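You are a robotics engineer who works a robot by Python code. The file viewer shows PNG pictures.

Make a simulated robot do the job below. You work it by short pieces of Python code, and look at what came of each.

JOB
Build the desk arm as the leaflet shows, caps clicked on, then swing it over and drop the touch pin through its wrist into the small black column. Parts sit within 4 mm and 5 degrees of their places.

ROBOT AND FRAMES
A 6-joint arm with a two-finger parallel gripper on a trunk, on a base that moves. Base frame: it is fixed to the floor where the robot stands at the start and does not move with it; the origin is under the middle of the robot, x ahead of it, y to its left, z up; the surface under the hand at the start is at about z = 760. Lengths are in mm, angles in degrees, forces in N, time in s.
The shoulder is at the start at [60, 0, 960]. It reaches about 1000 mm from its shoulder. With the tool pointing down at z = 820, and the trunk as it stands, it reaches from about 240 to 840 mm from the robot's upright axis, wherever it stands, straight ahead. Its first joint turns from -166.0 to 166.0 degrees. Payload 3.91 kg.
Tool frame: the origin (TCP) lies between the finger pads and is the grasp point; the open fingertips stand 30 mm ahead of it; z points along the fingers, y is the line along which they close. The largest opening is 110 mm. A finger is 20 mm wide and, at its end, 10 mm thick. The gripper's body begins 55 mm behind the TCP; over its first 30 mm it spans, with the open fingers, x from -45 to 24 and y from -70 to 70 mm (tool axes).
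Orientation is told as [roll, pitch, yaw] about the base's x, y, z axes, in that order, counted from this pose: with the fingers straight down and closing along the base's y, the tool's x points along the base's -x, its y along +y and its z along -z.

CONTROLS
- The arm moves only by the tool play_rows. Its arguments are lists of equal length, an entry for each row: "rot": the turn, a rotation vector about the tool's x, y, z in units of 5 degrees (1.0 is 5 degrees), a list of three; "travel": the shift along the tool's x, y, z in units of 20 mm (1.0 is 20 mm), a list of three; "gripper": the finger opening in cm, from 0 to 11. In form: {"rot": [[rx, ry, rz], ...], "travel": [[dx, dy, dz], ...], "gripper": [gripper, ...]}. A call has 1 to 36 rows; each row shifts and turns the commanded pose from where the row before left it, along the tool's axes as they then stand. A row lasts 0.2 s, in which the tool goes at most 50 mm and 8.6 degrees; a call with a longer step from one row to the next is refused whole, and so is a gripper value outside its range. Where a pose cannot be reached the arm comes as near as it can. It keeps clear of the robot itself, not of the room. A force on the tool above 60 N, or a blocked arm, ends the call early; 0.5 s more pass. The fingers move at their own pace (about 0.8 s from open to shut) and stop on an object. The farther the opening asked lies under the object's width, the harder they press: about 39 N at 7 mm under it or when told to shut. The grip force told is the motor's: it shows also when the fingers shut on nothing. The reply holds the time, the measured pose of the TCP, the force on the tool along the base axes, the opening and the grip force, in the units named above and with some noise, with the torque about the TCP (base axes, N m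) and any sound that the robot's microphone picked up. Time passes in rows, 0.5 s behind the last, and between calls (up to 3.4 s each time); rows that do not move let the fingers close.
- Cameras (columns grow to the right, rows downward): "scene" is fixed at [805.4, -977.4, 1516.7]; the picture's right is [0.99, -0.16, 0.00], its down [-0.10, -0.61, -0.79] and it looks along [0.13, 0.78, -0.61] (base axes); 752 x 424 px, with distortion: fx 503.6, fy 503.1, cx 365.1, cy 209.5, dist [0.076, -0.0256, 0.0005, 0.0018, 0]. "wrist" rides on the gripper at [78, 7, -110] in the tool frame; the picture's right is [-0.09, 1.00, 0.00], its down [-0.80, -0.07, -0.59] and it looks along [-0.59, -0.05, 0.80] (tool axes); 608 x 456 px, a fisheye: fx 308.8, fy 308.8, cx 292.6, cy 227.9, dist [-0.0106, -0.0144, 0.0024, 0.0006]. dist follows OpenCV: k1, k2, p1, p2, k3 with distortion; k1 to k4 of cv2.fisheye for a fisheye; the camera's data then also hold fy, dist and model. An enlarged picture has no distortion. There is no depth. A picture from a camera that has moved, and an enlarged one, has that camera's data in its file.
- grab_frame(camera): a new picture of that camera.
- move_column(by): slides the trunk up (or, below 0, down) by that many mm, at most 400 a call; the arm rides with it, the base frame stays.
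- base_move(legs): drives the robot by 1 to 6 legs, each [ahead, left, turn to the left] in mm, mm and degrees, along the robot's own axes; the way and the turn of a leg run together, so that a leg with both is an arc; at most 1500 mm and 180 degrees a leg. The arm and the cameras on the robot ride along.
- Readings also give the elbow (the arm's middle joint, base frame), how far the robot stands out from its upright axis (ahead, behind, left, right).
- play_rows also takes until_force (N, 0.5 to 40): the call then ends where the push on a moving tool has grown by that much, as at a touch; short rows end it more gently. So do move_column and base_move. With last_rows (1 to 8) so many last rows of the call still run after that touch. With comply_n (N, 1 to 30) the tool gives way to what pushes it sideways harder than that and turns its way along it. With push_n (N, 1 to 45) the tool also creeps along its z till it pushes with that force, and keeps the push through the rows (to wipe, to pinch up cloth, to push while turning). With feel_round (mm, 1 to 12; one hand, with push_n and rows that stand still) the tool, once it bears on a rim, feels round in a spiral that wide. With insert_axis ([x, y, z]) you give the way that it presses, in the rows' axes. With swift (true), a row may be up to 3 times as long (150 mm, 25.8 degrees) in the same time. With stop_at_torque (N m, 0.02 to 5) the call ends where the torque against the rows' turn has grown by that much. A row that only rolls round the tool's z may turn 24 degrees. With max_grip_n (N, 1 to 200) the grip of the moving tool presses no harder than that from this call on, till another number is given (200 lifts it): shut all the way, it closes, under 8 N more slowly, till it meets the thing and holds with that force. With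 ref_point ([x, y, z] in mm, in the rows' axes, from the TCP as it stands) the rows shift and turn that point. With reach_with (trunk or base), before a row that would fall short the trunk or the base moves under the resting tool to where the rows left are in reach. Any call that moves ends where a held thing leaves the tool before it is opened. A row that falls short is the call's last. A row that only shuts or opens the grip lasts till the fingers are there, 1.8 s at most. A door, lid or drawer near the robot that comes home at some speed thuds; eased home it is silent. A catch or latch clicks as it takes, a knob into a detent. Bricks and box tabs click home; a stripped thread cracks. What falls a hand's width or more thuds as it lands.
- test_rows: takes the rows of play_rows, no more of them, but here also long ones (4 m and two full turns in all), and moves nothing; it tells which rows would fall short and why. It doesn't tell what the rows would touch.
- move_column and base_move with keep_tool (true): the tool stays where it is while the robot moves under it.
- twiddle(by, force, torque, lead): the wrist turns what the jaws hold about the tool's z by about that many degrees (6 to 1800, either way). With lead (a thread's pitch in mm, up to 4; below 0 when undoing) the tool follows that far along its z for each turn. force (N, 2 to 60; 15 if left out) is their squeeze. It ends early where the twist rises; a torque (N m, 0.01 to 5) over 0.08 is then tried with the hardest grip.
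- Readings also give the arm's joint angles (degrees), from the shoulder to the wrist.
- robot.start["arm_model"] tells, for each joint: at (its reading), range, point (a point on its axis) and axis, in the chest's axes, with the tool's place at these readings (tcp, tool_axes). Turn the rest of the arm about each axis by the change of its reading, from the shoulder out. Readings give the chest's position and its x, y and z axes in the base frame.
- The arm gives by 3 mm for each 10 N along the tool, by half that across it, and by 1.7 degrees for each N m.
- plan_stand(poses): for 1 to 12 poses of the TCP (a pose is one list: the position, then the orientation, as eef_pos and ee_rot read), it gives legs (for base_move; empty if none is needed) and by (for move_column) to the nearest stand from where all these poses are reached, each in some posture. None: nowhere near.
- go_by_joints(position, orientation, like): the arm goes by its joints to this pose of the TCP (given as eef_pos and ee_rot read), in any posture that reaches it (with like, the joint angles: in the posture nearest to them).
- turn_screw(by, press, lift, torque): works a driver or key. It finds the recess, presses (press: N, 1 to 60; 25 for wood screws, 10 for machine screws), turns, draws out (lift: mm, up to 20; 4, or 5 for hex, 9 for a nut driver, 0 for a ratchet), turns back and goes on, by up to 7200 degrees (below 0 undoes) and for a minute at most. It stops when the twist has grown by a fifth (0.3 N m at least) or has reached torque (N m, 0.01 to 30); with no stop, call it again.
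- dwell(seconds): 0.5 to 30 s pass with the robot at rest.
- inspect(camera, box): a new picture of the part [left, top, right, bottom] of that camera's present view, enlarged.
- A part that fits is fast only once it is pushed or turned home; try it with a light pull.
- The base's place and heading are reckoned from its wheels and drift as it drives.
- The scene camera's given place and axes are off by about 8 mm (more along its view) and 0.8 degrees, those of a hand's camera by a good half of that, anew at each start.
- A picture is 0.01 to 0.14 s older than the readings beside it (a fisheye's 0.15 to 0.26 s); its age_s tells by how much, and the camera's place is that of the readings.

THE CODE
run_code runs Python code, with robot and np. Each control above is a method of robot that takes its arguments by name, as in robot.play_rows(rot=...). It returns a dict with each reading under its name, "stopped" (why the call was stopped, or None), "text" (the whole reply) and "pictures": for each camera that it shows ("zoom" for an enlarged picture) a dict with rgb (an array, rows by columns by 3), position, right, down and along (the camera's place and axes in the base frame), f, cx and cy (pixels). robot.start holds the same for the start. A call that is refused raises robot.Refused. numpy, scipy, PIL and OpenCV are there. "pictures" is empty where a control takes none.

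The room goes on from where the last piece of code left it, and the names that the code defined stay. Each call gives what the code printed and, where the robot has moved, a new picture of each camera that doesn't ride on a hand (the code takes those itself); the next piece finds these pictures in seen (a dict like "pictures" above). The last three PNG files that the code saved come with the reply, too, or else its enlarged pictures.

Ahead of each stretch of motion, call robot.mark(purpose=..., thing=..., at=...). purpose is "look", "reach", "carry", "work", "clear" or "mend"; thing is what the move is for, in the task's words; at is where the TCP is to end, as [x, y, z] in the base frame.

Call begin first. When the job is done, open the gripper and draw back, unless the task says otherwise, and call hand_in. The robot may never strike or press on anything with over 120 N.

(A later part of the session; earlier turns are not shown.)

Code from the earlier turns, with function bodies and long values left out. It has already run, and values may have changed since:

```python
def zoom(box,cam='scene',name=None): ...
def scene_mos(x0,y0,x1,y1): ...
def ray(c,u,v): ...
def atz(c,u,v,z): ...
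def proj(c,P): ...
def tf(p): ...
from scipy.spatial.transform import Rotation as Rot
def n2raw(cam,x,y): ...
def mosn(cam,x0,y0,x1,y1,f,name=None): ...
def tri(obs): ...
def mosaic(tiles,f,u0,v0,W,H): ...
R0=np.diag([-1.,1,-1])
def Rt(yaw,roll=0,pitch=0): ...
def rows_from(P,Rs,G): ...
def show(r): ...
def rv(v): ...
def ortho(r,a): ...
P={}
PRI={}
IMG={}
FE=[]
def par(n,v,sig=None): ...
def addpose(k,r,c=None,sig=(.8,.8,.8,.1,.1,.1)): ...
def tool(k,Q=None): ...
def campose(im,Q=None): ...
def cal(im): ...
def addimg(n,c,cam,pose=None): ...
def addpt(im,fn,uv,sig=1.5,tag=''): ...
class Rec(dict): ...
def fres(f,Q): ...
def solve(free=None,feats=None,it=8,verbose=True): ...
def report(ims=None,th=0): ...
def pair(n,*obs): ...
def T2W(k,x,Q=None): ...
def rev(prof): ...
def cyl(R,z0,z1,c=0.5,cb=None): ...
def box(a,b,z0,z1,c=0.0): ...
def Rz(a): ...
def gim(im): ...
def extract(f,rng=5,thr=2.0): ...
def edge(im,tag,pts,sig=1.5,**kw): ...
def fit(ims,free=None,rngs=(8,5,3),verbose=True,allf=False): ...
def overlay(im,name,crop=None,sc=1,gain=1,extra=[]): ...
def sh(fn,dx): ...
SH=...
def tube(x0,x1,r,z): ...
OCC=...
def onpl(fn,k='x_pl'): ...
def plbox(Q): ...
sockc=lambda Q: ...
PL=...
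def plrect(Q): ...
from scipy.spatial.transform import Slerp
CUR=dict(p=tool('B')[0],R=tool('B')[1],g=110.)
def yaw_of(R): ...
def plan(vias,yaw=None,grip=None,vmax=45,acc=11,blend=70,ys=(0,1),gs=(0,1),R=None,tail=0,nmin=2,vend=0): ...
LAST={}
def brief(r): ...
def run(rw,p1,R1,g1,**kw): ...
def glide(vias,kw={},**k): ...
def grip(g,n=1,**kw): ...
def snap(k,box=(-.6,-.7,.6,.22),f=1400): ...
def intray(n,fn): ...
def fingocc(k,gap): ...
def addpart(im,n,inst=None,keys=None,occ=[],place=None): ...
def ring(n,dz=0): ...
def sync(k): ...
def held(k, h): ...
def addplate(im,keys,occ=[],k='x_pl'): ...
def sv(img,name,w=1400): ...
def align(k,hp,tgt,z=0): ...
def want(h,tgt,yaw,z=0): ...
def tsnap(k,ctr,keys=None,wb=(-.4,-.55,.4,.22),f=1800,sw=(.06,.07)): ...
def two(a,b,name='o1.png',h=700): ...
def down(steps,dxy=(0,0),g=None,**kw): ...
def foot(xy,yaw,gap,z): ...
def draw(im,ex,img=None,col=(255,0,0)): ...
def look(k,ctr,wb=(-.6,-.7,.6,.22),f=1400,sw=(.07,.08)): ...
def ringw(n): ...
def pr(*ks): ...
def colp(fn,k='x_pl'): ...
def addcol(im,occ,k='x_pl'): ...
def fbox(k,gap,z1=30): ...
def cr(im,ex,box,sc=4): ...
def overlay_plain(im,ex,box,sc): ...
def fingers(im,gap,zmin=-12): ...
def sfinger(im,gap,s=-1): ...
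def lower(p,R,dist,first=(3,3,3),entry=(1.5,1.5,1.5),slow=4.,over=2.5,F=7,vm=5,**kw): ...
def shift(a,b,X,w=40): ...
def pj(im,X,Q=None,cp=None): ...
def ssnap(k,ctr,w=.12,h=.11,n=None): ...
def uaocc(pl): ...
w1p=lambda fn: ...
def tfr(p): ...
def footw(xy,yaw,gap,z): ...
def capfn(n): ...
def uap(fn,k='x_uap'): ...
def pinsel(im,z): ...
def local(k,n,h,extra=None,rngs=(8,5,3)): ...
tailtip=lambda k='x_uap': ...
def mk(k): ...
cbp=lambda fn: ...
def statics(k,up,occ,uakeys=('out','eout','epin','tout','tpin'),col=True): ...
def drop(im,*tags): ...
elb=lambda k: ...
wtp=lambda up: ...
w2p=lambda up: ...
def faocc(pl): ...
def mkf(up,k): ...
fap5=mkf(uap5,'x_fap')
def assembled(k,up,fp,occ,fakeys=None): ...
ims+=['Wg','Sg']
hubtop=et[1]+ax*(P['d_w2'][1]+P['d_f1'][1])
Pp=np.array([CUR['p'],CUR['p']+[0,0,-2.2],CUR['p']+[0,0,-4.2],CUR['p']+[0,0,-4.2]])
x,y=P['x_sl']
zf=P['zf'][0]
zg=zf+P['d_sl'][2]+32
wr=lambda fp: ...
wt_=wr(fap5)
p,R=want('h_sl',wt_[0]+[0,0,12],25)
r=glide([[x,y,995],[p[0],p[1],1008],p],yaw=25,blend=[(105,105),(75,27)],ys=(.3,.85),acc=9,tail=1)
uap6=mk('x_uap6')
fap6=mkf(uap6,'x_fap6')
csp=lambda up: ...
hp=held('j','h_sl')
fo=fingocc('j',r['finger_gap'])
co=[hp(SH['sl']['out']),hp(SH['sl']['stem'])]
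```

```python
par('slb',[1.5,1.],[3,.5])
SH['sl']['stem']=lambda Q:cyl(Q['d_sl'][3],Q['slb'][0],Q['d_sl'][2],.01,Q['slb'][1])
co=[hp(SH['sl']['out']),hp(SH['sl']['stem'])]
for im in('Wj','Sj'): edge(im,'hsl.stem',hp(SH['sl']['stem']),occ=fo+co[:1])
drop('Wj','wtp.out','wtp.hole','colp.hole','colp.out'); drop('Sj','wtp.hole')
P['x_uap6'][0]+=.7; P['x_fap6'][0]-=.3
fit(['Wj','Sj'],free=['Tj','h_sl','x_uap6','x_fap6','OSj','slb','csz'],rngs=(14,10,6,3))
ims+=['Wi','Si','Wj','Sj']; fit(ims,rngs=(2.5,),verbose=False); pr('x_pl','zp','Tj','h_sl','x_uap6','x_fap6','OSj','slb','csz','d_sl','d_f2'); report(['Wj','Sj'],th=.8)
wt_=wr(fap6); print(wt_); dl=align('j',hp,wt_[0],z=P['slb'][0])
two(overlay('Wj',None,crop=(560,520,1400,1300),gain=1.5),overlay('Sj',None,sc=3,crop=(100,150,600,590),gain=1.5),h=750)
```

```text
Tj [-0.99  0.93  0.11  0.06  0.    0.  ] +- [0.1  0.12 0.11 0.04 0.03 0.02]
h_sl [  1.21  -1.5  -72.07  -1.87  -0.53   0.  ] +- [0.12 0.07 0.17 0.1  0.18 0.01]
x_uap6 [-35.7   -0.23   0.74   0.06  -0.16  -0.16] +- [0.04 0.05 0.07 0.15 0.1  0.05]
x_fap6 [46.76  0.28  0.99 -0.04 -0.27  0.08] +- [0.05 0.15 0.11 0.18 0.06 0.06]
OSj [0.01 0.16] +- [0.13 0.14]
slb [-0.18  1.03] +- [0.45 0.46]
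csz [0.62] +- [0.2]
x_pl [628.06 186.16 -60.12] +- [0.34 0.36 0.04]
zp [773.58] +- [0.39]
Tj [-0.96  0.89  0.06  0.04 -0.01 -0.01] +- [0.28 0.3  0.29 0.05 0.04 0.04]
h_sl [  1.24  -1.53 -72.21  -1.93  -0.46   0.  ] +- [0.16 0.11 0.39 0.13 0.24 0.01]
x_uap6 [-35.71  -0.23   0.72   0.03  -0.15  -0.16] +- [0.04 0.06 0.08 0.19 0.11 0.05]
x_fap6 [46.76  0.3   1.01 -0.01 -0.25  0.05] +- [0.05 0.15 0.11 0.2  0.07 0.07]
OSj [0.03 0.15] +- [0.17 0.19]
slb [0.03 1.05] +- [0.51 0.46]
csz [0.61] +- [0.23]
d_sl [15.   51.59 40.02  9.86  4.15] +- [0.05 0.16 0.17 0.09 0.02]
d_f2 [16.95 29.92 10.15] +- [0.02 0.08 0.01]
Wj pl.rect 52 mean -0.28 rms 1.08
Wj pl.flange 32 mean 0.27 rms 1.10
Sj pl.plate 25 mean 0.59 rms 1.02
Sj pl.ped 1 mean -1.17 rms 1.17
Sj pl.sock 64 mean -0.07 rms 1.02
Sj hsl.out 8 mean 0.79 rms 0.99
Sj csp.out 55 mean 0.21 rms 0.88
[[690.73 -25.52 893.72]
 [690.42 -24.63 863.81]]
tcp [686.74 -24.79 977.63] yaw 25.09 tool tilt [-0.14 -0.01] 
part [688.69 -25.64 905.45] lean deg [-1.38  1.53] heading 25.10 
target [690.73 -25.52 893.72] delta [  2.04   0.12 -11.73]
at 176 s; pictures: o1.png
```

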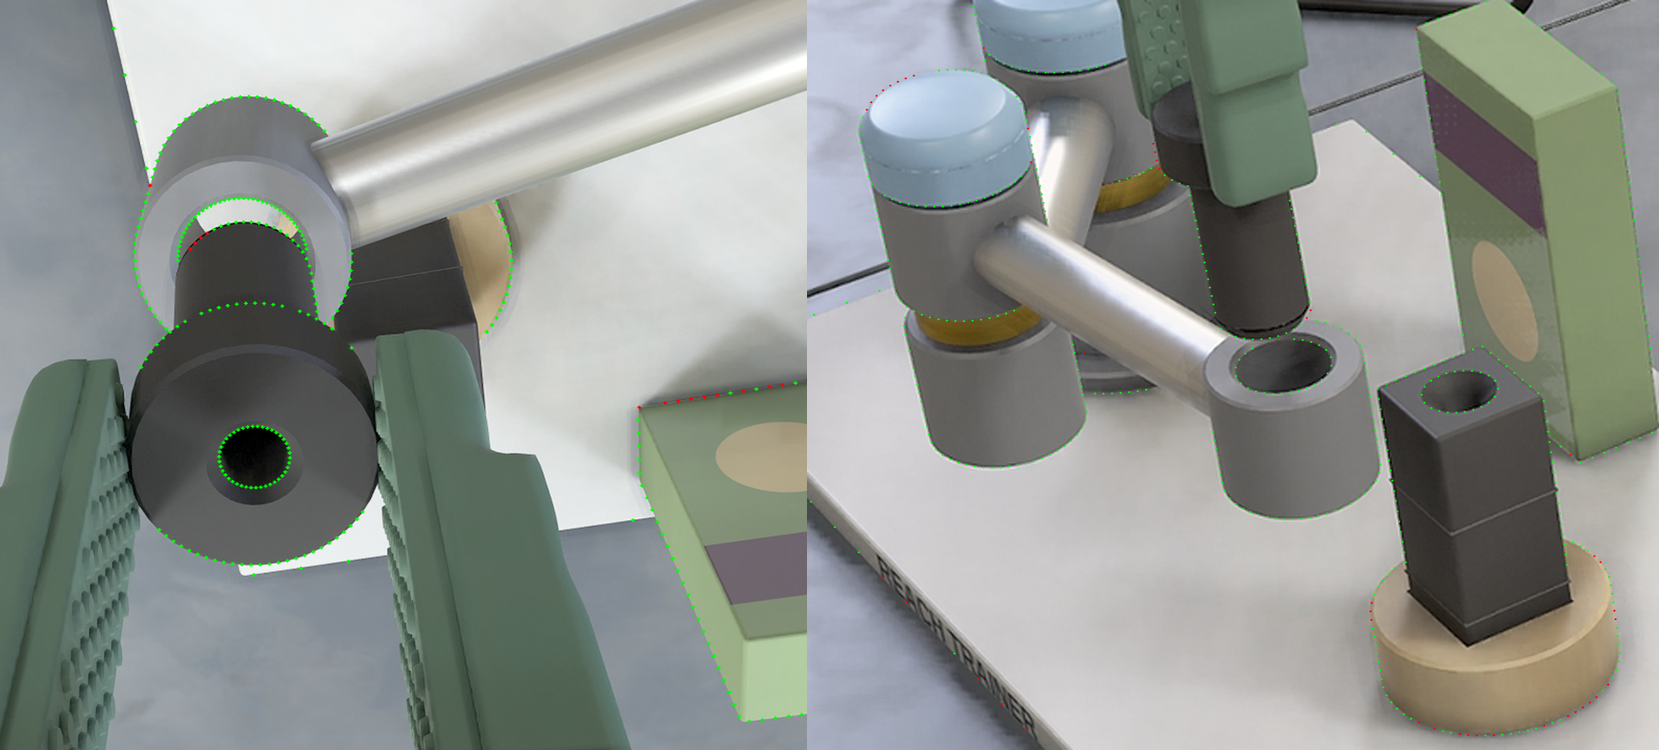

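```python
def axis_goal(h,ax,yaw):
    v=P[h]; a_t=R0@(rv([v[3],v[4],0])@[0,0,1.]); Rb=Rt(yaw); a_w=Rb@a_t
    c=np.cross(a_w,ax); return Rot.from_rotvec(c/np.linalg.norm(c)*np.arcsin(np.linalg.norm(c))).as_matrix()@Rb
def tcp_for(h,R,pt,z=0):
    v=P[h]; o=np.array([0,0,z])@(rv([v[3],v[4],0])@Rz(v[5])).T+v[:3]; return np.array(pt)-R@(R0@o)
def insert(h,R,mouth,ax,depths,nfirst,F,z=0):
    """depths: tip depth below the mouth along -ax for each row; the first nfirst rows blend in the correction"""
    u=np.clip(np.arange(len(depths)+1)/nfirst,0,1); Rs=Slerp([0,1],Rot.from_matrix([CUR['R'],R]))(u).as_matrix()
    tip0=CUR['p']-tcp_for(h,CUR['R'],np.zeros(3),z); d0=(mouth-tip0)@ax; lat=tip0-(mouth-ax*d0)
    Pp=np.array([tcp_for(h,Rs[i],mouth-ax*d+lat*(1-u[i]),z) for i,d in enumerate([d0]+list(depths))])
    r=run(rows_from(Pp,Rs,[CUR['g']]*len(depths)),Pp[-1],R,CUR['g'],until_force=F)
    if r['stopped']:
        zz=r['eef_pos'][2]; CUR['p']=np.array([np.interp(-zz,-Pp[:,2],Pp[:,j]) for j in range(3)])
    return r
sync('j'); ax=(wt_[0]-wt_[1])/np.linalg.norm(wt_[0]-wt_[1]); R=axis_goal('h_sl',ax,25)
print(tcp_for('h_sl',R,wt_[0]-ax*40))
r=insert('h_sl',R,wt_[0],ax,[-9.5,-7.3,-5.1,-3,-1.3,.4,2.2,4.5,8,12.5,17,21.5,26,30.5,34.5,37,38.7,40,41.2],4,4)
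snap('k',(-.6,-.8,1.0,.22),1400); ssnap('k',wt_[0]+[-25,30,-10],.10,.10)
two(IMG['Wk']['rgb'],IMG['Sk']['rgb'],h=640)
```

```text
[690.85 -27.56 925.91]
t 178.6 pos [692.2, -30.3, 961.5] rot [3.6, 0.1, 25.2] F [-0.5, 0.9, 1.2] T [0.02, 0.02, 0.0] gap 29.0 grip 33.2 stopped: stopped in row 10: the force on the tool changed by as much as was asked; the commanded pose now lies on the row's line, as far along as the tool got
   > joints allow a turn about the tool's z of: [120.0, -220.0]
   > stopped in row 10: the force on the tool changed by as much as was asked; the commanded pose now lies on the row's line, as far along as the tool got
at 179 s; pictures: scene, o1.png
```

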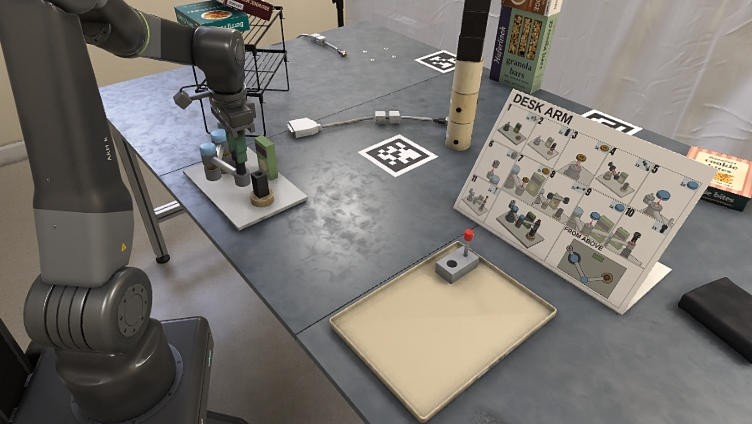

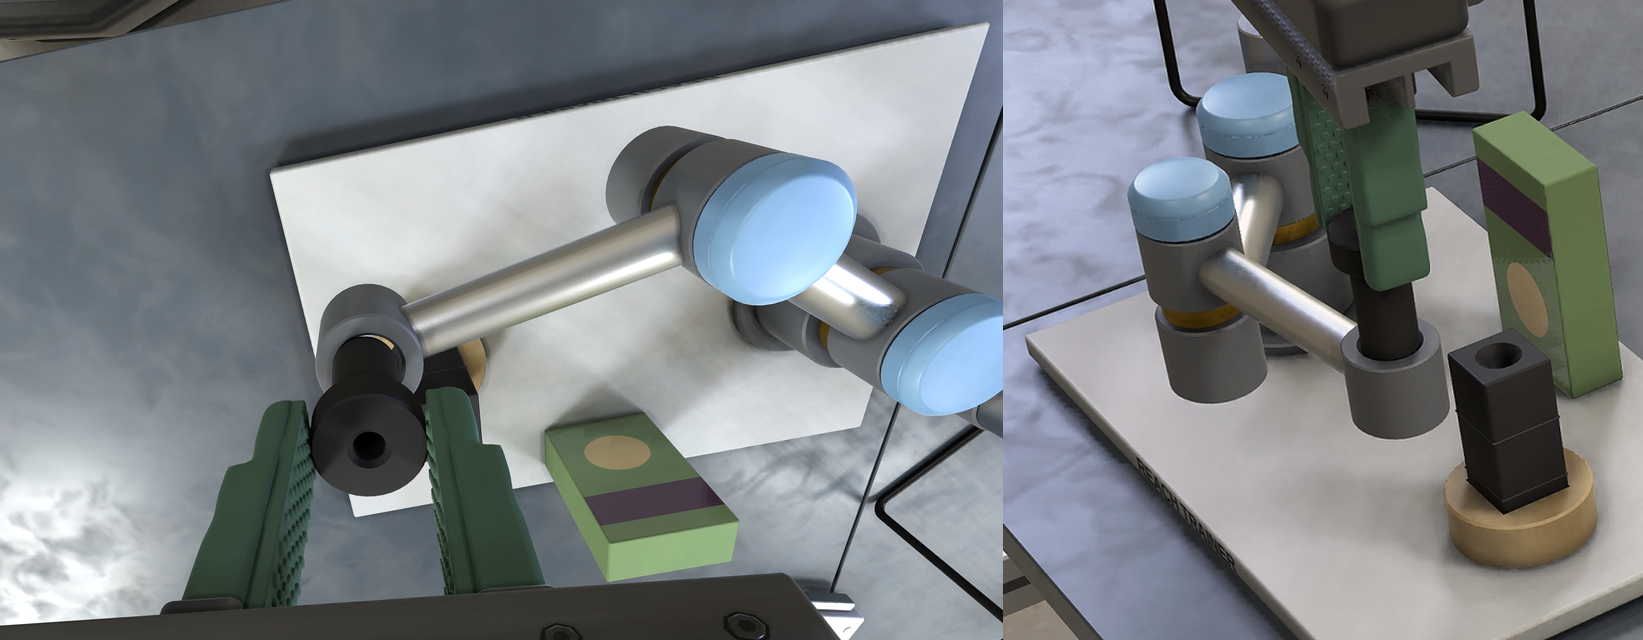

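```python
def sleevefit(k,prev_u,prev_f,prev_h,rngs=(14,10,6,3),inhub=True,extra=None):
    par('x_uap'+k,P[prev_u].copy(),[3,.7,.7,.4,.2,.2]); up=mk('x_uap'+k); par('x_fap'+k,P[prev_f].copy(),[4,.7,.7,.3,.2,.2]); fp=mkf(up,'x_fap'+k)
    par('h_sl'+k,P[prev_h].copy(),[1.5,1.5,1.5,2,2,.01]); hp=held(k,'h_sl'+k); fo=fingocc(k,LAST['r']['finger_gap'])
    co=[hp(SH['sl']['out']),hp(SH['sl']['stem'])]
    assembled(k,up,fp,fo+co+[csp(up)(SH['cs']['out'])])
    for im in('W'+k,'S'+k):
        addpart(im,'sl','hsl',occ=fo,place=hp); edge(im,'csp.out',csp(up)(SH['cs']['out']),occ=fo+co)
        zt=wr(fp)[0][2]; edge(im,'hsl.stem',hp(SH['sl']['stem']),occ=fo+co[:1],sel=lambda X,p,zt=zt:X[:,2]>zt+1.5)
        [f for f in FE if f['im']==im and f['tag']=='fap.out2'][0]['occ']=fo+[co[0],hp(lambda Q:cyl(Q['d_sl'][3],10,Q['d_sl'][2])),fp(OCC['fa'][0])]
    drop('W'+k,'wtp.out','wtp.hole'); drop('S'+k,'wtp.hole')
    PRI['T'+k]=(np.zeros(6),np.array([1.2,1.2,1.2,.15,.15,.2]))
    fit(['W'+k,'S'+k],free=['T'+k,'h_sl'+k,'x_uap'+k,'x_fap'+k,'OS'+k],rngs=rngs); report(['W'+k,'S'+k],th=.9)
    w=wr(fp); print('wrist',w,'lean',np.degrees((w[0]-w[1])[:2]/29.9)); align(k,hp,w[0]); return up,fp,hp,w
up,fp,hp,w=sleevefit('k','x_uap6','x_fap6','h_sl')
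two(overlay('Wk',None,crop=(600,560,1200,1200),gain=1.6),overlay('Sk',None,sc=4,crop=(280,170,480,440),gain=1.6),h=800)
```

```text
Tk [ 0.01 -0.56 -0.76 -0.06 -0.   -0.07] +- [0.1  0.11 0.12 0.04 0.03 0.02]
h_slk [  0.6   -1.78 -71.82  -2.24   0.04   0.  ] +- [0.2  0.14 0.17 0.17 0.25 0.01]
x_uapk [-35.61  -0.49   0.91   0.09  -0.25  -0.17] +- [0.03 0.05 0.05 0.15 0.09 0.05]
x_fapk [46.4   0.26  1.29  0.06 -0.31  0.04] +- [0.05 0.19 0.1  0.14 0.06 0.07]
OSk [0.08 0.14] +- [0.12 0.14]
Wk pl.rect 59 mean -0.03 rms 1.69
Wk pl.flange 25 mean 0.07 rms 1.59
Wk pl.green 70 mean -0.43 rms 0.99
Sk pl.plate 30 mean 0.45 rms 1.01
Sk pl.ped 3 mean -0.72 rms 1.09
Sk pl.sock 65 mean -0.26 rms 1.25
Sk wtp.out 1 mean 1.16 rms 1.16
Wk csp.out 86 mean -0.36 rms 1.19
Wk hsl.stem 7 mean -0.93 rms 1.01
Sk csp.out 58 mean 0.26 rms 1.08
wrist [[690.88 -26.07 892.21]
 [690.33 -24.97 862.31]] lean [ 1.04 -2.11]
tcp [692.15 -30.16 960.77] yaw 25.10 tool tilt [ 1.55 -3.21] 
part [691.51 -27.5  888.98] lean deg [ 0.63 -1.16] heading 25.11 
target [690.88 -26.07 892.21] delta [-0.63  1.42  3.23]
at 179 s; pictures: o1.png
```

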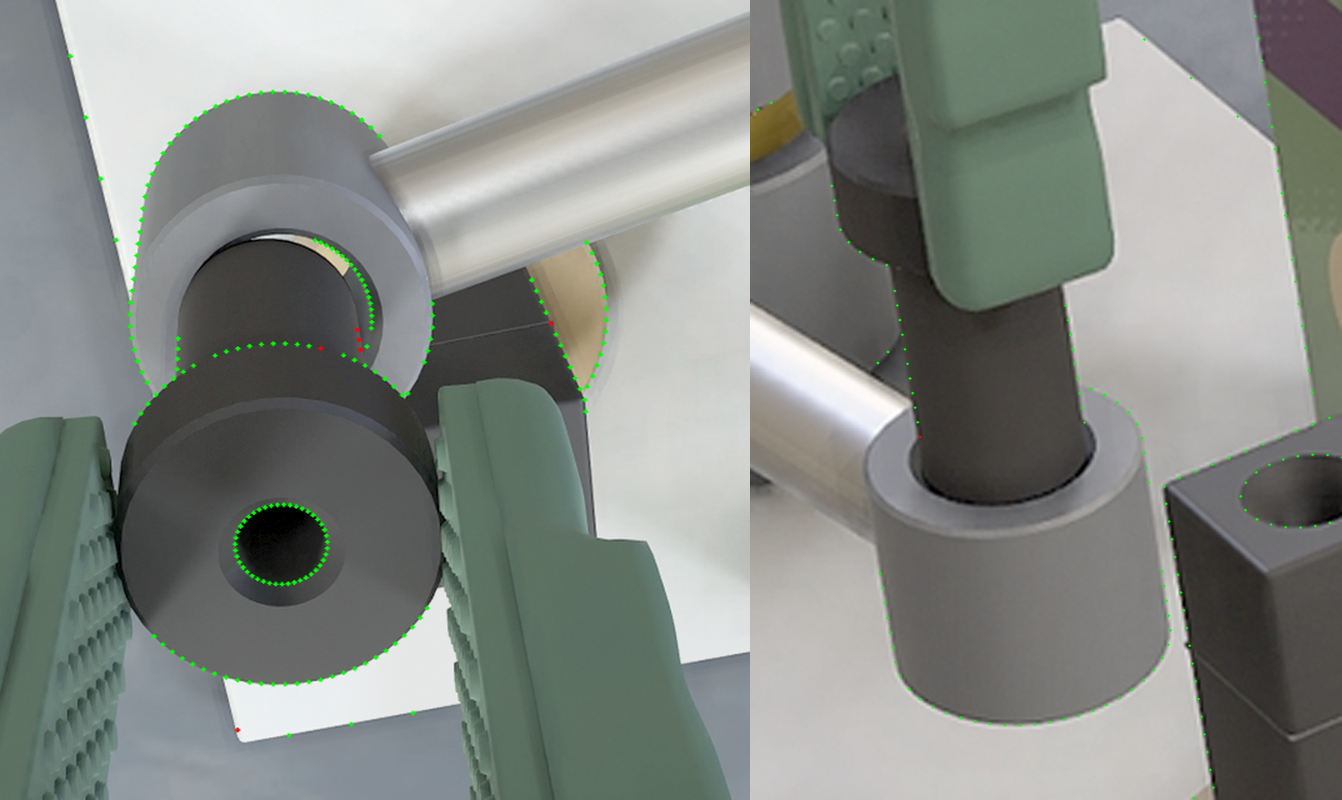

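```python
robot.mark(purpose='carry',thing='black sleeve',at=[691,-27.5,926])
sync('k'); ax=np.array([.011,-.026,1]); ax/=np.linalg.norm(ax)
mouth=np.array([690.8,-25.95,893.6])
r=insert('h_slk',CUR['R'],mouth,ax,[4.2,4.2,5,6.2,7.7,9.7,12.5,16,20.5,25,29.5,33.5,36.5,38.5,40,41.2,42.2],2,4)
snap('l',(-.6,-.8,1.0,.22),1400); ssnap('l',wt_[0]+[-25,30,-10],.10,.10)
two(IMG['Wl']['rgb'],IMG['Sl']['rgb'],h=640)
```

```text
t 182.4 pos [689.7, -28.4, 924.2] rot [3.7, 0.0, 25.3] F [0.3, -0.1, 3.8] T [0.08, 0.0, -0.01] gap 29.0 grip 33.1 stopped: None
   > joints allow a turn about the tool's z of: [120.0, -220.0]
   cmd [690.98 -27.52 923.21] rows 17
at 182 s; pictures: scene, o1.png
```

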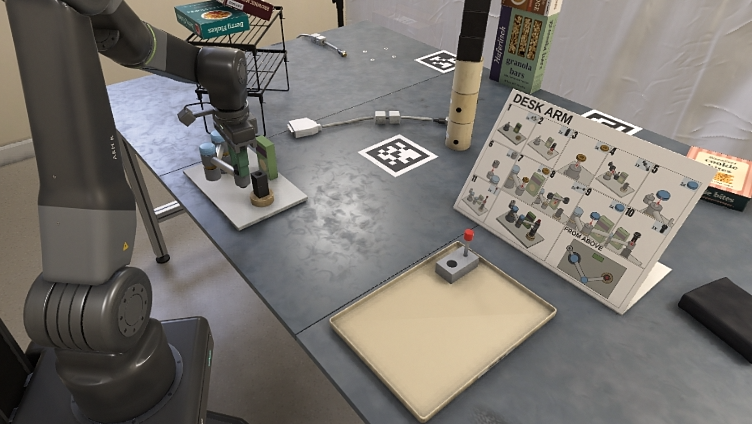

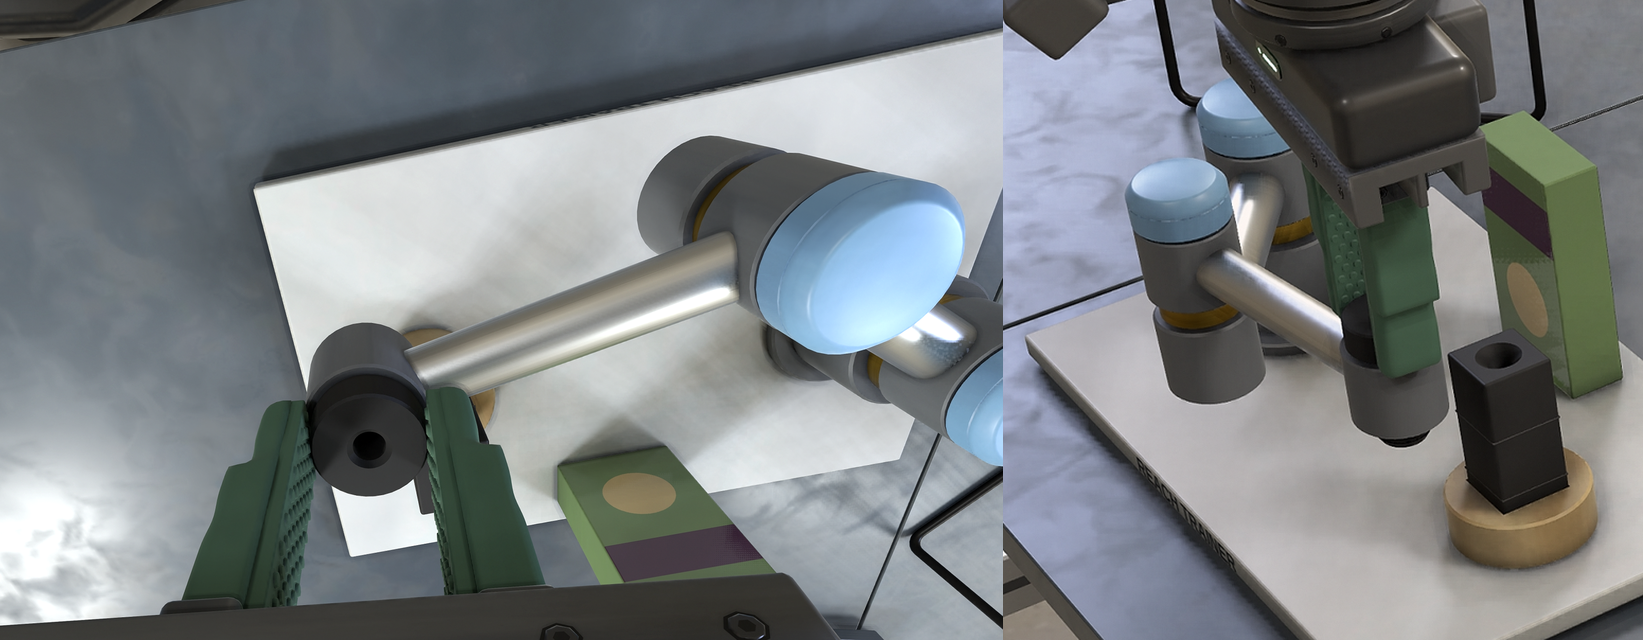

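```python
up,fp,hp,w=sleevefit('l','x_uapk','x_fapk','h_slk',rngs=(10,6,3))
colt=colp(lambda Q:np.array([[0,0,Q['d_col'][1]]]))(P)[0]; el=elb('x_uapl'); print('column top',colt,'elbow',el)
print('sleeve head underside',hp(lambda Q:np.array([[0,0,Q['d_sl'][2]]]))(P))
two(overlay('Wl',None,crop=(560,600,1300,1250),gain=1.6),overlay('Sl',None,sc=4,crop=(280,240,560,460),gain=1.6),h=640)
```

```text
Tl [ 0.85  0.19  0.18  0.07  0.06 -0.08] +- [0.1  0.1  0.12 0.04 0.04 0.02]
h_sll [  1.02  -1.63 -71.92  -2.07  -0.42   0.  ] +- [0.35 0.41 0.2  0.49 0.37 0.01]
x_uapl [-35.95  -0.62   1.03   0.13  -0.28  -0.16] +- [0.04 0.07 0.05 0.15 0.1  0.06]
x_fapl [47.14  0.42  1.15  0.1  -0.46 -0.1 ] +- [0.06 0.24 0.13 0.15 0.07 0.08]
OSl [0.01 0.18] +- [0.13 0.15]
Wl pl.rect 59 mean 0.10 rms 1.60
Wl pl.flange 16 mean 0.28 rms 1.50
Wl pl.green 50 mean -0.66 rms 1.20
Wl pl.sock 16 mean -0.42 rms 0.98
Sl pl.plate 27 mean 0.61 rms 1.06
Sl pl.sock 65 mean -0.26 rms 1.26
Wl csp.out 40 mean -0.13 rms 2.18
Sl csp.out 58 mean 0.31 rms 0.98
wrist [[690.58 -25.58 891.99]
 [690.09 -24.42 862.09]] lean [ 0.95 -2.23]
tcp [690.89 -27.36 924.23] yaw 25.13 tool tilt [ 1.55 -3.42] 
part [690.56 -24.11 852.36] lean deg [ 0.29 -1.72] heading 25.11 
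target [690.58 -25.58 891.99] delta [ 0.02 -1.47 39.63]
column top [722.66  21.59 851.43] elbow [[615.45  61.01 906.37]
 [615.02  61.93 857.41]]
sleeve head underside [[690.76 -25.31 892.35]]
at 182 s; pictures: o1.png
```

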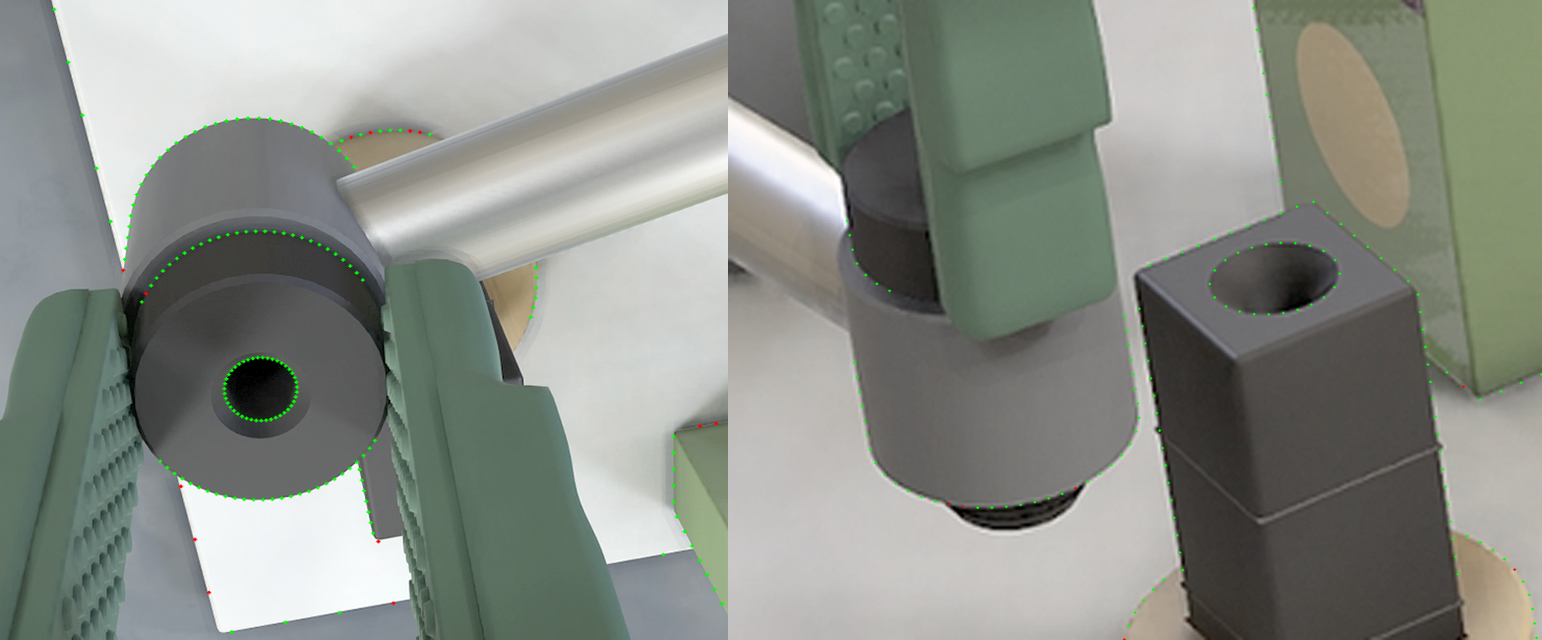

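```python
Rc=tool('l')[1]; pc_=tool('l')[0]
tip=pc_-tcp_for('h_sll',Rc,np.zeros(3)); E=el.mean(0)[:2]
goal=colt[:2]+[.3,-.3]
a0,a1=[np.degrees(np.arctan2(*(q-E)[::-1])) for q in(tip[:2],goal)]; r0,r1=[np.linalg.norm(q-E) for q in(tip[:2],goal)]; print(a0,a1,r0,r1)
n=14; u=np.linspace(0,1,n+1); s=.35*u+.65*(u*u*(3-2*u))
Rs=[Rc,Rc]; Pp=[pc_+[0,0,-1],pc_+[0,0,1.2]]
for i in range(1,n+1):
    a=a0+(a1-a0)*s[i]; rr=r0+(r1-r0)*s[i]; Ri=Rz(a-a0)@Rc; Rs.append(Ri)
    Pp.append(tcp_for('h_sll',Ri,[E[0]+rr*np.cos(np.radians(a)),E[1]+rr*np.sin(np.radians(a)),tip[2]+min(3.0,1.2+i*.9)]))
robot.mark(purpose='work',thing='desk arm',at=Pp[-1].tolist())
r=run(rows_from(np.array(Pp),Rs,[20]*(n+1)),Pp[-1],Rs[-1],20,until_force=8)
snap('m',(-.6,-.8,1.0,.22),1400); ssnap('m',colt+[-40,30,30],.10,.10)
two(IMG['Wm']['rgb'],IMG['Sm']['rgb'],h=640)
```

```text
-48.647159660743526 -20.45603434037224 114.00861010829485 114.97371374950221
t 186.0 pos [724.4, 18.0, 927.2] rot [3.7, 0.2, 53.1] F [-0.4, 0.1, -0.1] T [0.03, 0.01, 0.03] gap 29.0 grip 33.1 stopped: None
   > joints allow a turn about the tool's z of: [150.0, -180.0]
   cmd [724.78  18.59 927.23] rows 15
at 186 s; pictures: scene, o1.png
```

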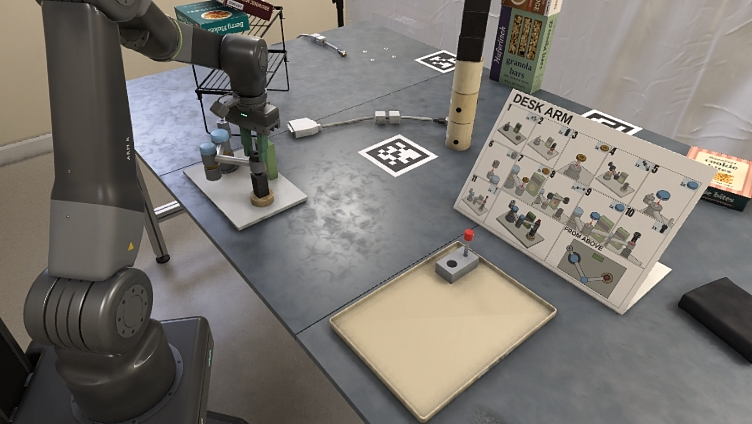

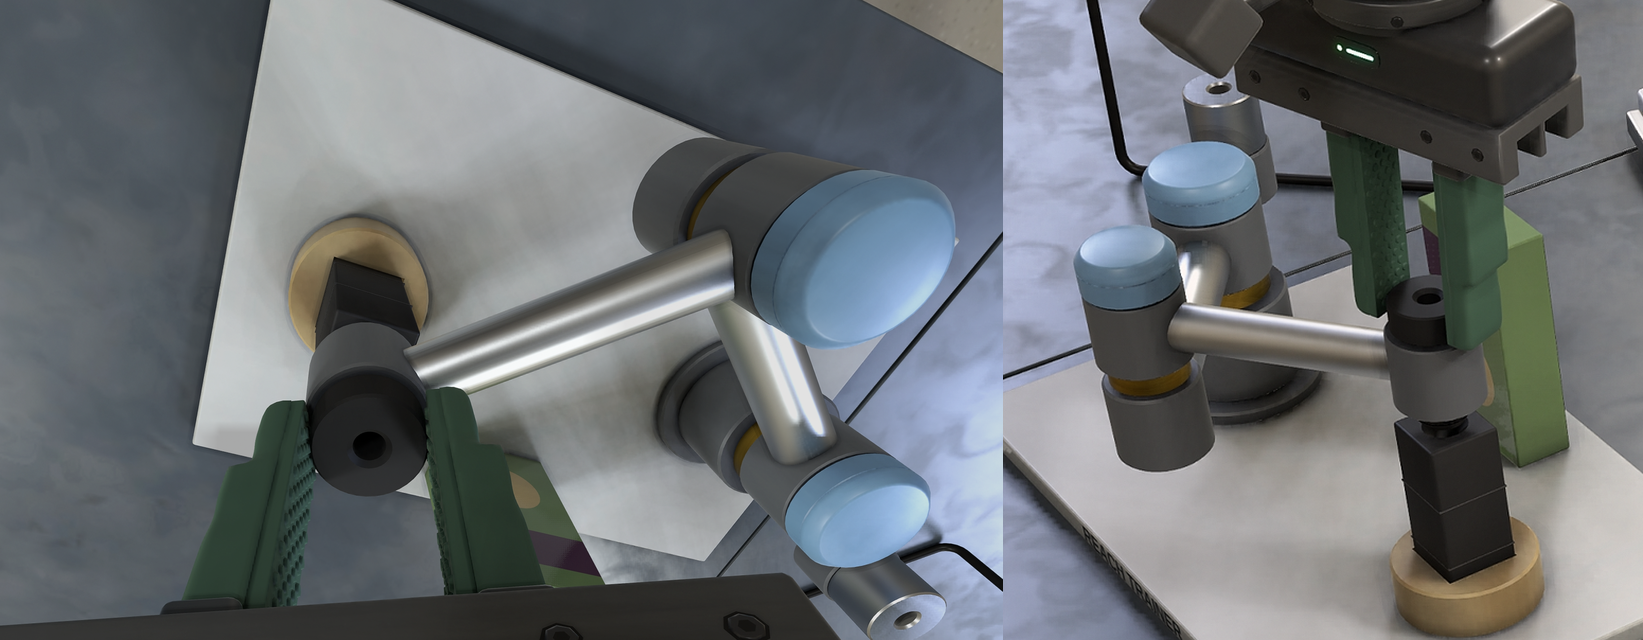

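```python
par('tmpu',P['x_uapl']+[0,.4,-.3,0,0,0]); par('tmpf',P['x_fapl']+[28.2,0,-.2,0,0,0])
_addcol=addcol
def addcol(im,occ,k='x_pl'):
    edge(im,'colp.out',colp(SH['col']['out'],k),occ=occ,sel=lambda X,p:X[:,2]>P['zp'][0]+28)
    edge(im,'pl.sock',onpl(PL['sock'],k),occ=occ+[colp(SH['col']['out'],k)])
up,fp,hp,w=sleevefit('m','tmpu','tmpf','h_sll',rngs=(12,8,5,3))
print('column',colt,'sleeve tip',hp(lambda Q:np.zeros((1,3)))(P)[0])
two(overlay('Wm',None,crop=(560,400,1300,1200),gain=1.6),overlay('Sm',None,sc=4,crop=(330,230,530,560),gain=1.6),h=800)
```

```text
Tm [ 0.53  0.11 -0.45  0.05  0.04 -0.1 ] +- [0.09 0.1  0.09 0.03 0.03 0.02]
h_slm [  1.11  -1.84 -71.94  -2.31  -0.51   0.  ] +- [0.36 0.4  0.2  0.48 0.38 0.01]
x_uapm [-35.37  -0.19   0.79   0.07  -0.18  -0.12] +- [0.03 0.05 0.04 0.13 0.08 0.06]
x_fapm [74.34  0.03  0.89  0.07 -0.16 -0.15] +- [0.06 0.27 0.13 0.14 0.06 0.07]
OSm [0.15 0.07] +- [0.11 0.14]
Wm pl.rect 49 mean -0.72 rms 1.80
Wm pl.flange 35 mean -0.52 rms 1.56
Wm pl.sock 65 mean 0.26 rms 0.96
Sm pl.ped 26 mean -0.12 rms 1.05
Sm pl.flange 23 mean -0.32 rms 1.33
Sm pl.sock 49 mean -0.13 rms 1.15
Wm csp.out 85 mean 0.19 rms 1.33
Sm hsl.out 8 mean -0.40 rms 1.20
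Sm hsl.hole 6 mean 0.78 rms 0.93
Sm csp.out 58 mean 0.26 rms 1.02
wrist [[723.41  19.64 894.46]
 [722.93  20.24 864.55]] lean [ 0.93 -1.16]
tcp [724.87  18.31 927.3 ] yaw 52.95 tool tilt [ 3.12 -2.11] 
part [723.1   20.73 855.39] lean deg [ 0.97 -1.13] heading 52.93 
target [723.41  19.64 894.46] delta [ 0.32 -1.09 39.07]
column [722.66  21.59 851.43] sleeve tip [723.1   20.73 855.39]
at 186 s; pictures: o1.png
```

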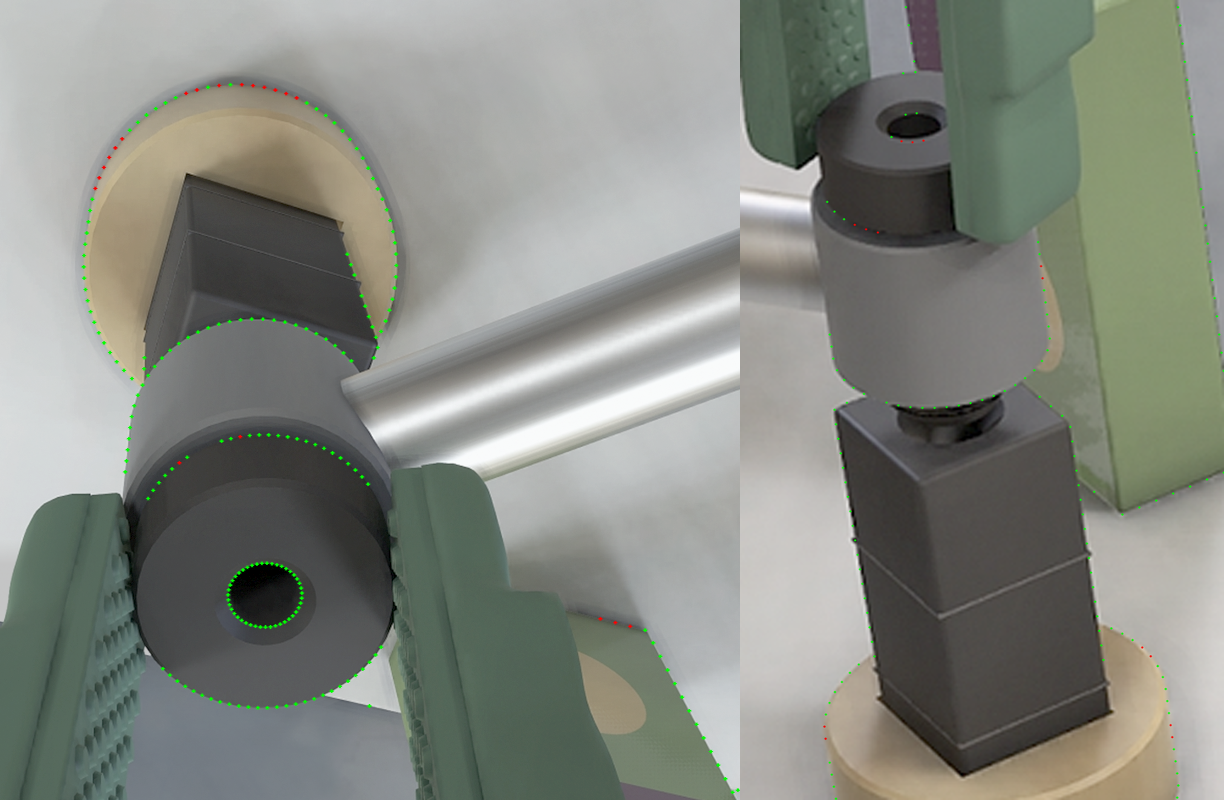

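```python
sync('m')
robot.mark(purpose='clear',thing='black sleeve',at=(CUR['p']+[0,0,-1]).tolist())
Pp=np.array([CUR['p'],CUR['p']+[-.1,.4,-1.1],CUR['p']+[-.1,.4,-1.1]])
r=run(rows_from(Pp,[CUR['R']]*3,[20,42]),Pp[-1],CUR['R'],42)
x,y=P['x_pin']; zf=P['zf'][0]; zg=zf+P['d_pin'][2]+32.5
robot.mark(purpose='reach',thing='touch pin',at=[x,y,zg])
r=glide([CUR['p']+[2,-1.5,62],[x,y,960],[x,y,zg+30]],yaw=45,grip=33,gs=(.3,.35),blend=[(35,55),(70,42)],ys=(.25,.8),tail=1)
look('n',[x,y,835],wb=(-.6,-.7,.6,.22),f=1400,sw=(.06,.08))
fo=fingocc('n',33)
par('x_pin2',[x,y,0,0],[2,2,2,2])
pinp=lambda fn:(lambda Q:(fn(Q)-[0,0,83])@rv([Q['x_pin2'][2],Q['x_pin2'][3],0]).T+[Q['x_pin2'][0],Q['x_pin2'][1],Q['zf'][0]+83])
for im in('Wn','Sn'):
    edge(im,'pin2.out',pinp(SH['pin']['out']),occ=fo); edge(im,'pin2.stem',pinp(SH['pin']['stem']),occ=fo+[pinp(SH['pin']['out'])],sel=lambda X,p:X[:,2]>797)
    for i,(a_,b_) in enumerate([('p_b1','p_b4')]): pass
PRI['x_pin2']=(np.array([x,y,0,0]),np.array([.4,.4,1.5,1.5]))
fit(['Wn','Sn'],free=['Tn','OSn','x_pin2'],rngs=(12,8,4,3)); report(['Wn','Sn']); print(tool('n')[0],yaw_of(tool('n')[1]))
two(overlay('Wn',None),overlay('Sn',None,sc=2),h=700)
```

```text
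t 186.9 pos [723.4, 18.4, 925.9] rot [3.7, 0.3, 53.1] F [-0.2, 0.2, 0.4] T [0.02, 0.0, -0.03] gap 42.1 grip 0.1 stopped: None
   > joints allow a turn about the tool's z of: [150.0, -180.0]
   cmd [724.77  18.71 926.2 ] rows 2
t 191.5 pos [1136.2, -259.0, 902.7] rot [0.3, 0.0, 45.4] F [0.3, -0.4, -0.7] T [0.01, 0.0, 0.02] gap 33.1 grip 0.1 stopped: None
   > joints allow a turn about the tool's z of: [190.0, -150.0]
   cmd [1136.44 -259.87  901.24] rows 19
Tn [ 0.96  0.15 -1.02  0.01 -0.01 -0.  ] +- [0.34 0.35 0.51 0.12 0.12 0.15]
OSn [0.08 0.57] +- [0.76 0.63]
x_pin2 [1136.21 -259.73   -0.25    0.07] +- [0.26 0.3  0.38 0.34]
Wn pin2.out 90 mean -0.44 rms 1.00
Wn pin2.stem 15 mean -0.07 rms 0.56
Sn pin2.out 42 mean -0.01 rms 0.15
Sn pin2.stem 28 mean 0.17 rms 0.58
[1137.46 -258.95  901.27] 45.255417011393995
at 192 s; pictures: scene, o1.png
```

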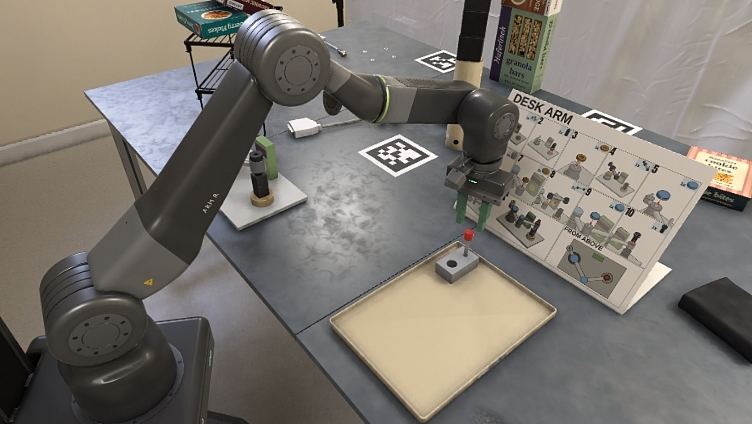

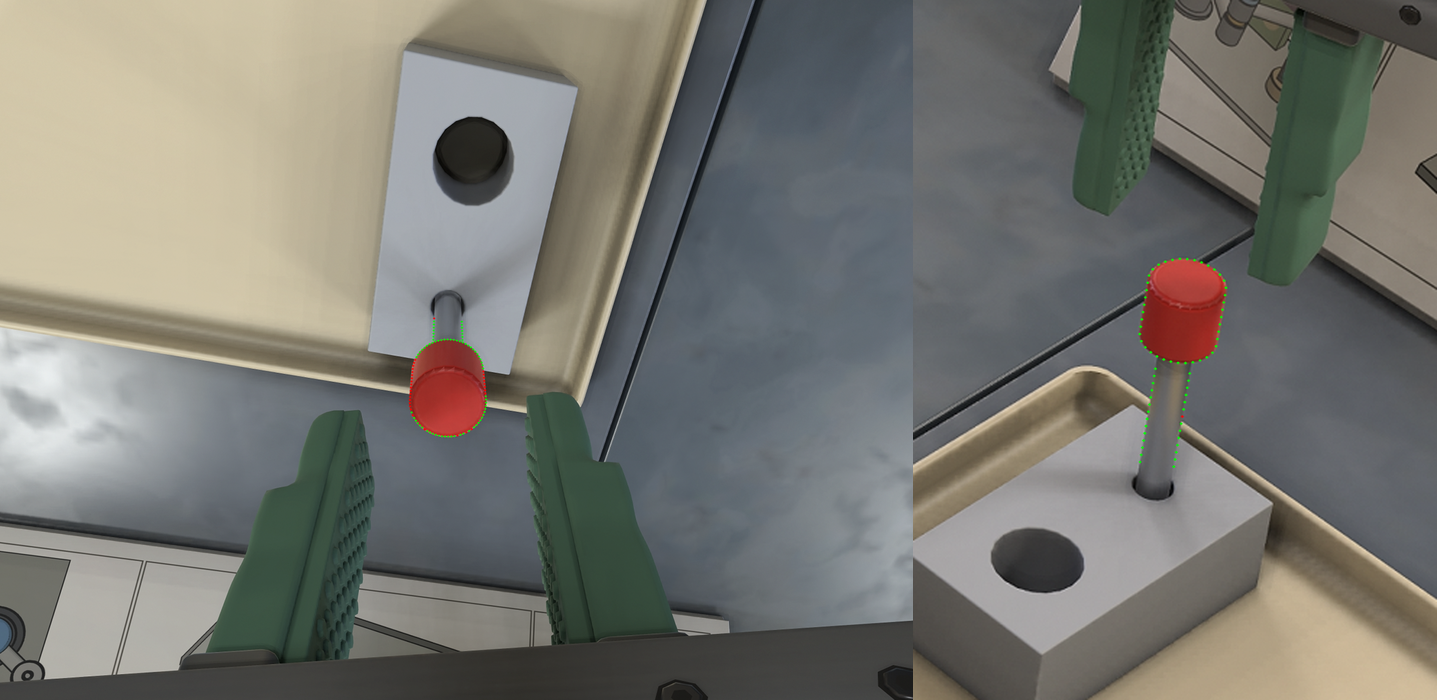

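```python
sync('n'); x,y=P['x_pin2'][:2]
r=glide([[x,y,zg+18],[x,y,zg]],R=Rt(45),vmax=9,acc=6,blend=4)
r=grip(8,2); assert 14<r['finger_gap']<20
slp=lambda fp,k:(lambda fn:fp(lambda Q:fn(Q)+[Q['Lf'][0]+Q[k][0],Q[k][1],Q['d_f2'][1]-Q['d_sl'][2]+Q[k][2]]))
par('x_slo',[0,0,0],[.2,.2,.3])
top=slp(fp,'x_slo')(lambda Q:np.array([[0,0,Q['d_sl'][1]],[0,0,0]]))(P); print(top)
par('h_pin',[0,0,zf-zg,0,0,0],[3,3,2,2,2,.01])
p,R=want('h_pin',top[0]+[0,0,12],45)
robot.mark(purpose='carry',thing='touch pin',at=[p[0],p[1],top[0][2]+32.5])
r=glide([[x,y,1030],[p[0],p[1],1050],p],yaw=45,blend=[(100,105),(75,24)],acc=9,tail=1)
look('o',top[0]+[-35,30,10],wb=(-.6,-.8,1.0,.22),f=1400,sw=(.10,.125))
par('x_uapo',P['x_uapm'].copy(),[3,.7,.7,.4,.2,.2]); upo=mk('x_uapo'); par('x_fapo',P['x_fapm'].copy(),[4,.7,.7,.3,.2,.2]); fpo=mkf(upo,'x_fapo'); spo=slp(fpo,'x_slo')
par('pinb',[0.,1.2],[3,.7])
SH['pin']['stem']=lambda Q:cyl(Q['d_pin'][3],Q['pinb'][0],Q['d_pin'][2],.01,Q['pinb'][1])
hp=held('o','h_pin'); fo=fingocc('o',r['finger_gap']); co=[hp(SH['pin']['out']),hp(SH['pin']['stem'])]
assembled('o',upo,fpo,fo+co+[csp(upo)(SH['cs']['out']),spo(SH['sl']['out'])],fakeys=['out','out2'])
for im in('Wo','So'):
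    edge(im,'hpin.out',hp(SH['pin']['out']),occ=fo); edge(im,'hpin.stem',hp(SH['pin']['stem']),occ=fo+co[:1])
    addpart(im,'sl','slp',occ=fo+co,place=spo); edge(im,'csp.out',csp(upo)(SH['cs']['out']),occ=fo+co)
two(overlay('Wo',None),overlay('So',None,sc=2))
```

```text
t 193.1 pos [1135.5, -258.8, 871.2] rot [0.0, 0.0, 44.9] F [-0.4, 0.3, -0.5] T [0.0, 0.0, 0.0] gap 33.1 grip 0.1 stopped: None
   > joints allow a turn about the tool's z of: [190.0, -150.0]
   cmd [1136.21 -259.73  871.24] rows 6
t 194.0 pos [1135.9, -258.5, 871.3] rot [0.0, 0.0, 44.9] F [0.1, 0.2, 0.2] T [0.02, -0.04, 0.03] gap 16.4 grip 33.7 stopped: None
   > mean force: [0.09, 0.29, 0.07]
   > joints allow a turn about the tool's z of: [190.0, -150.0]
   cmd [1136.21 -259.73  871.24] rows 2
[[723.6   19.4  906.03]
 [722.76  20.45 854.46]]
t 199.0 pos [721.5, 19.2, 1022.7] rot [-0.1, 0.1, 44.9] F [0.5, 0.4, -0.8] T [0.0, 0.0, 0.0] gap 16.4 grip 33.8 stopped: None
   > joints allow a turn about the tool's z of: [140.0, -200.0]
   cmd [ 723.6    19.4  1024.71] rows 21
at 199 s; pictures: scene, o1.png
```

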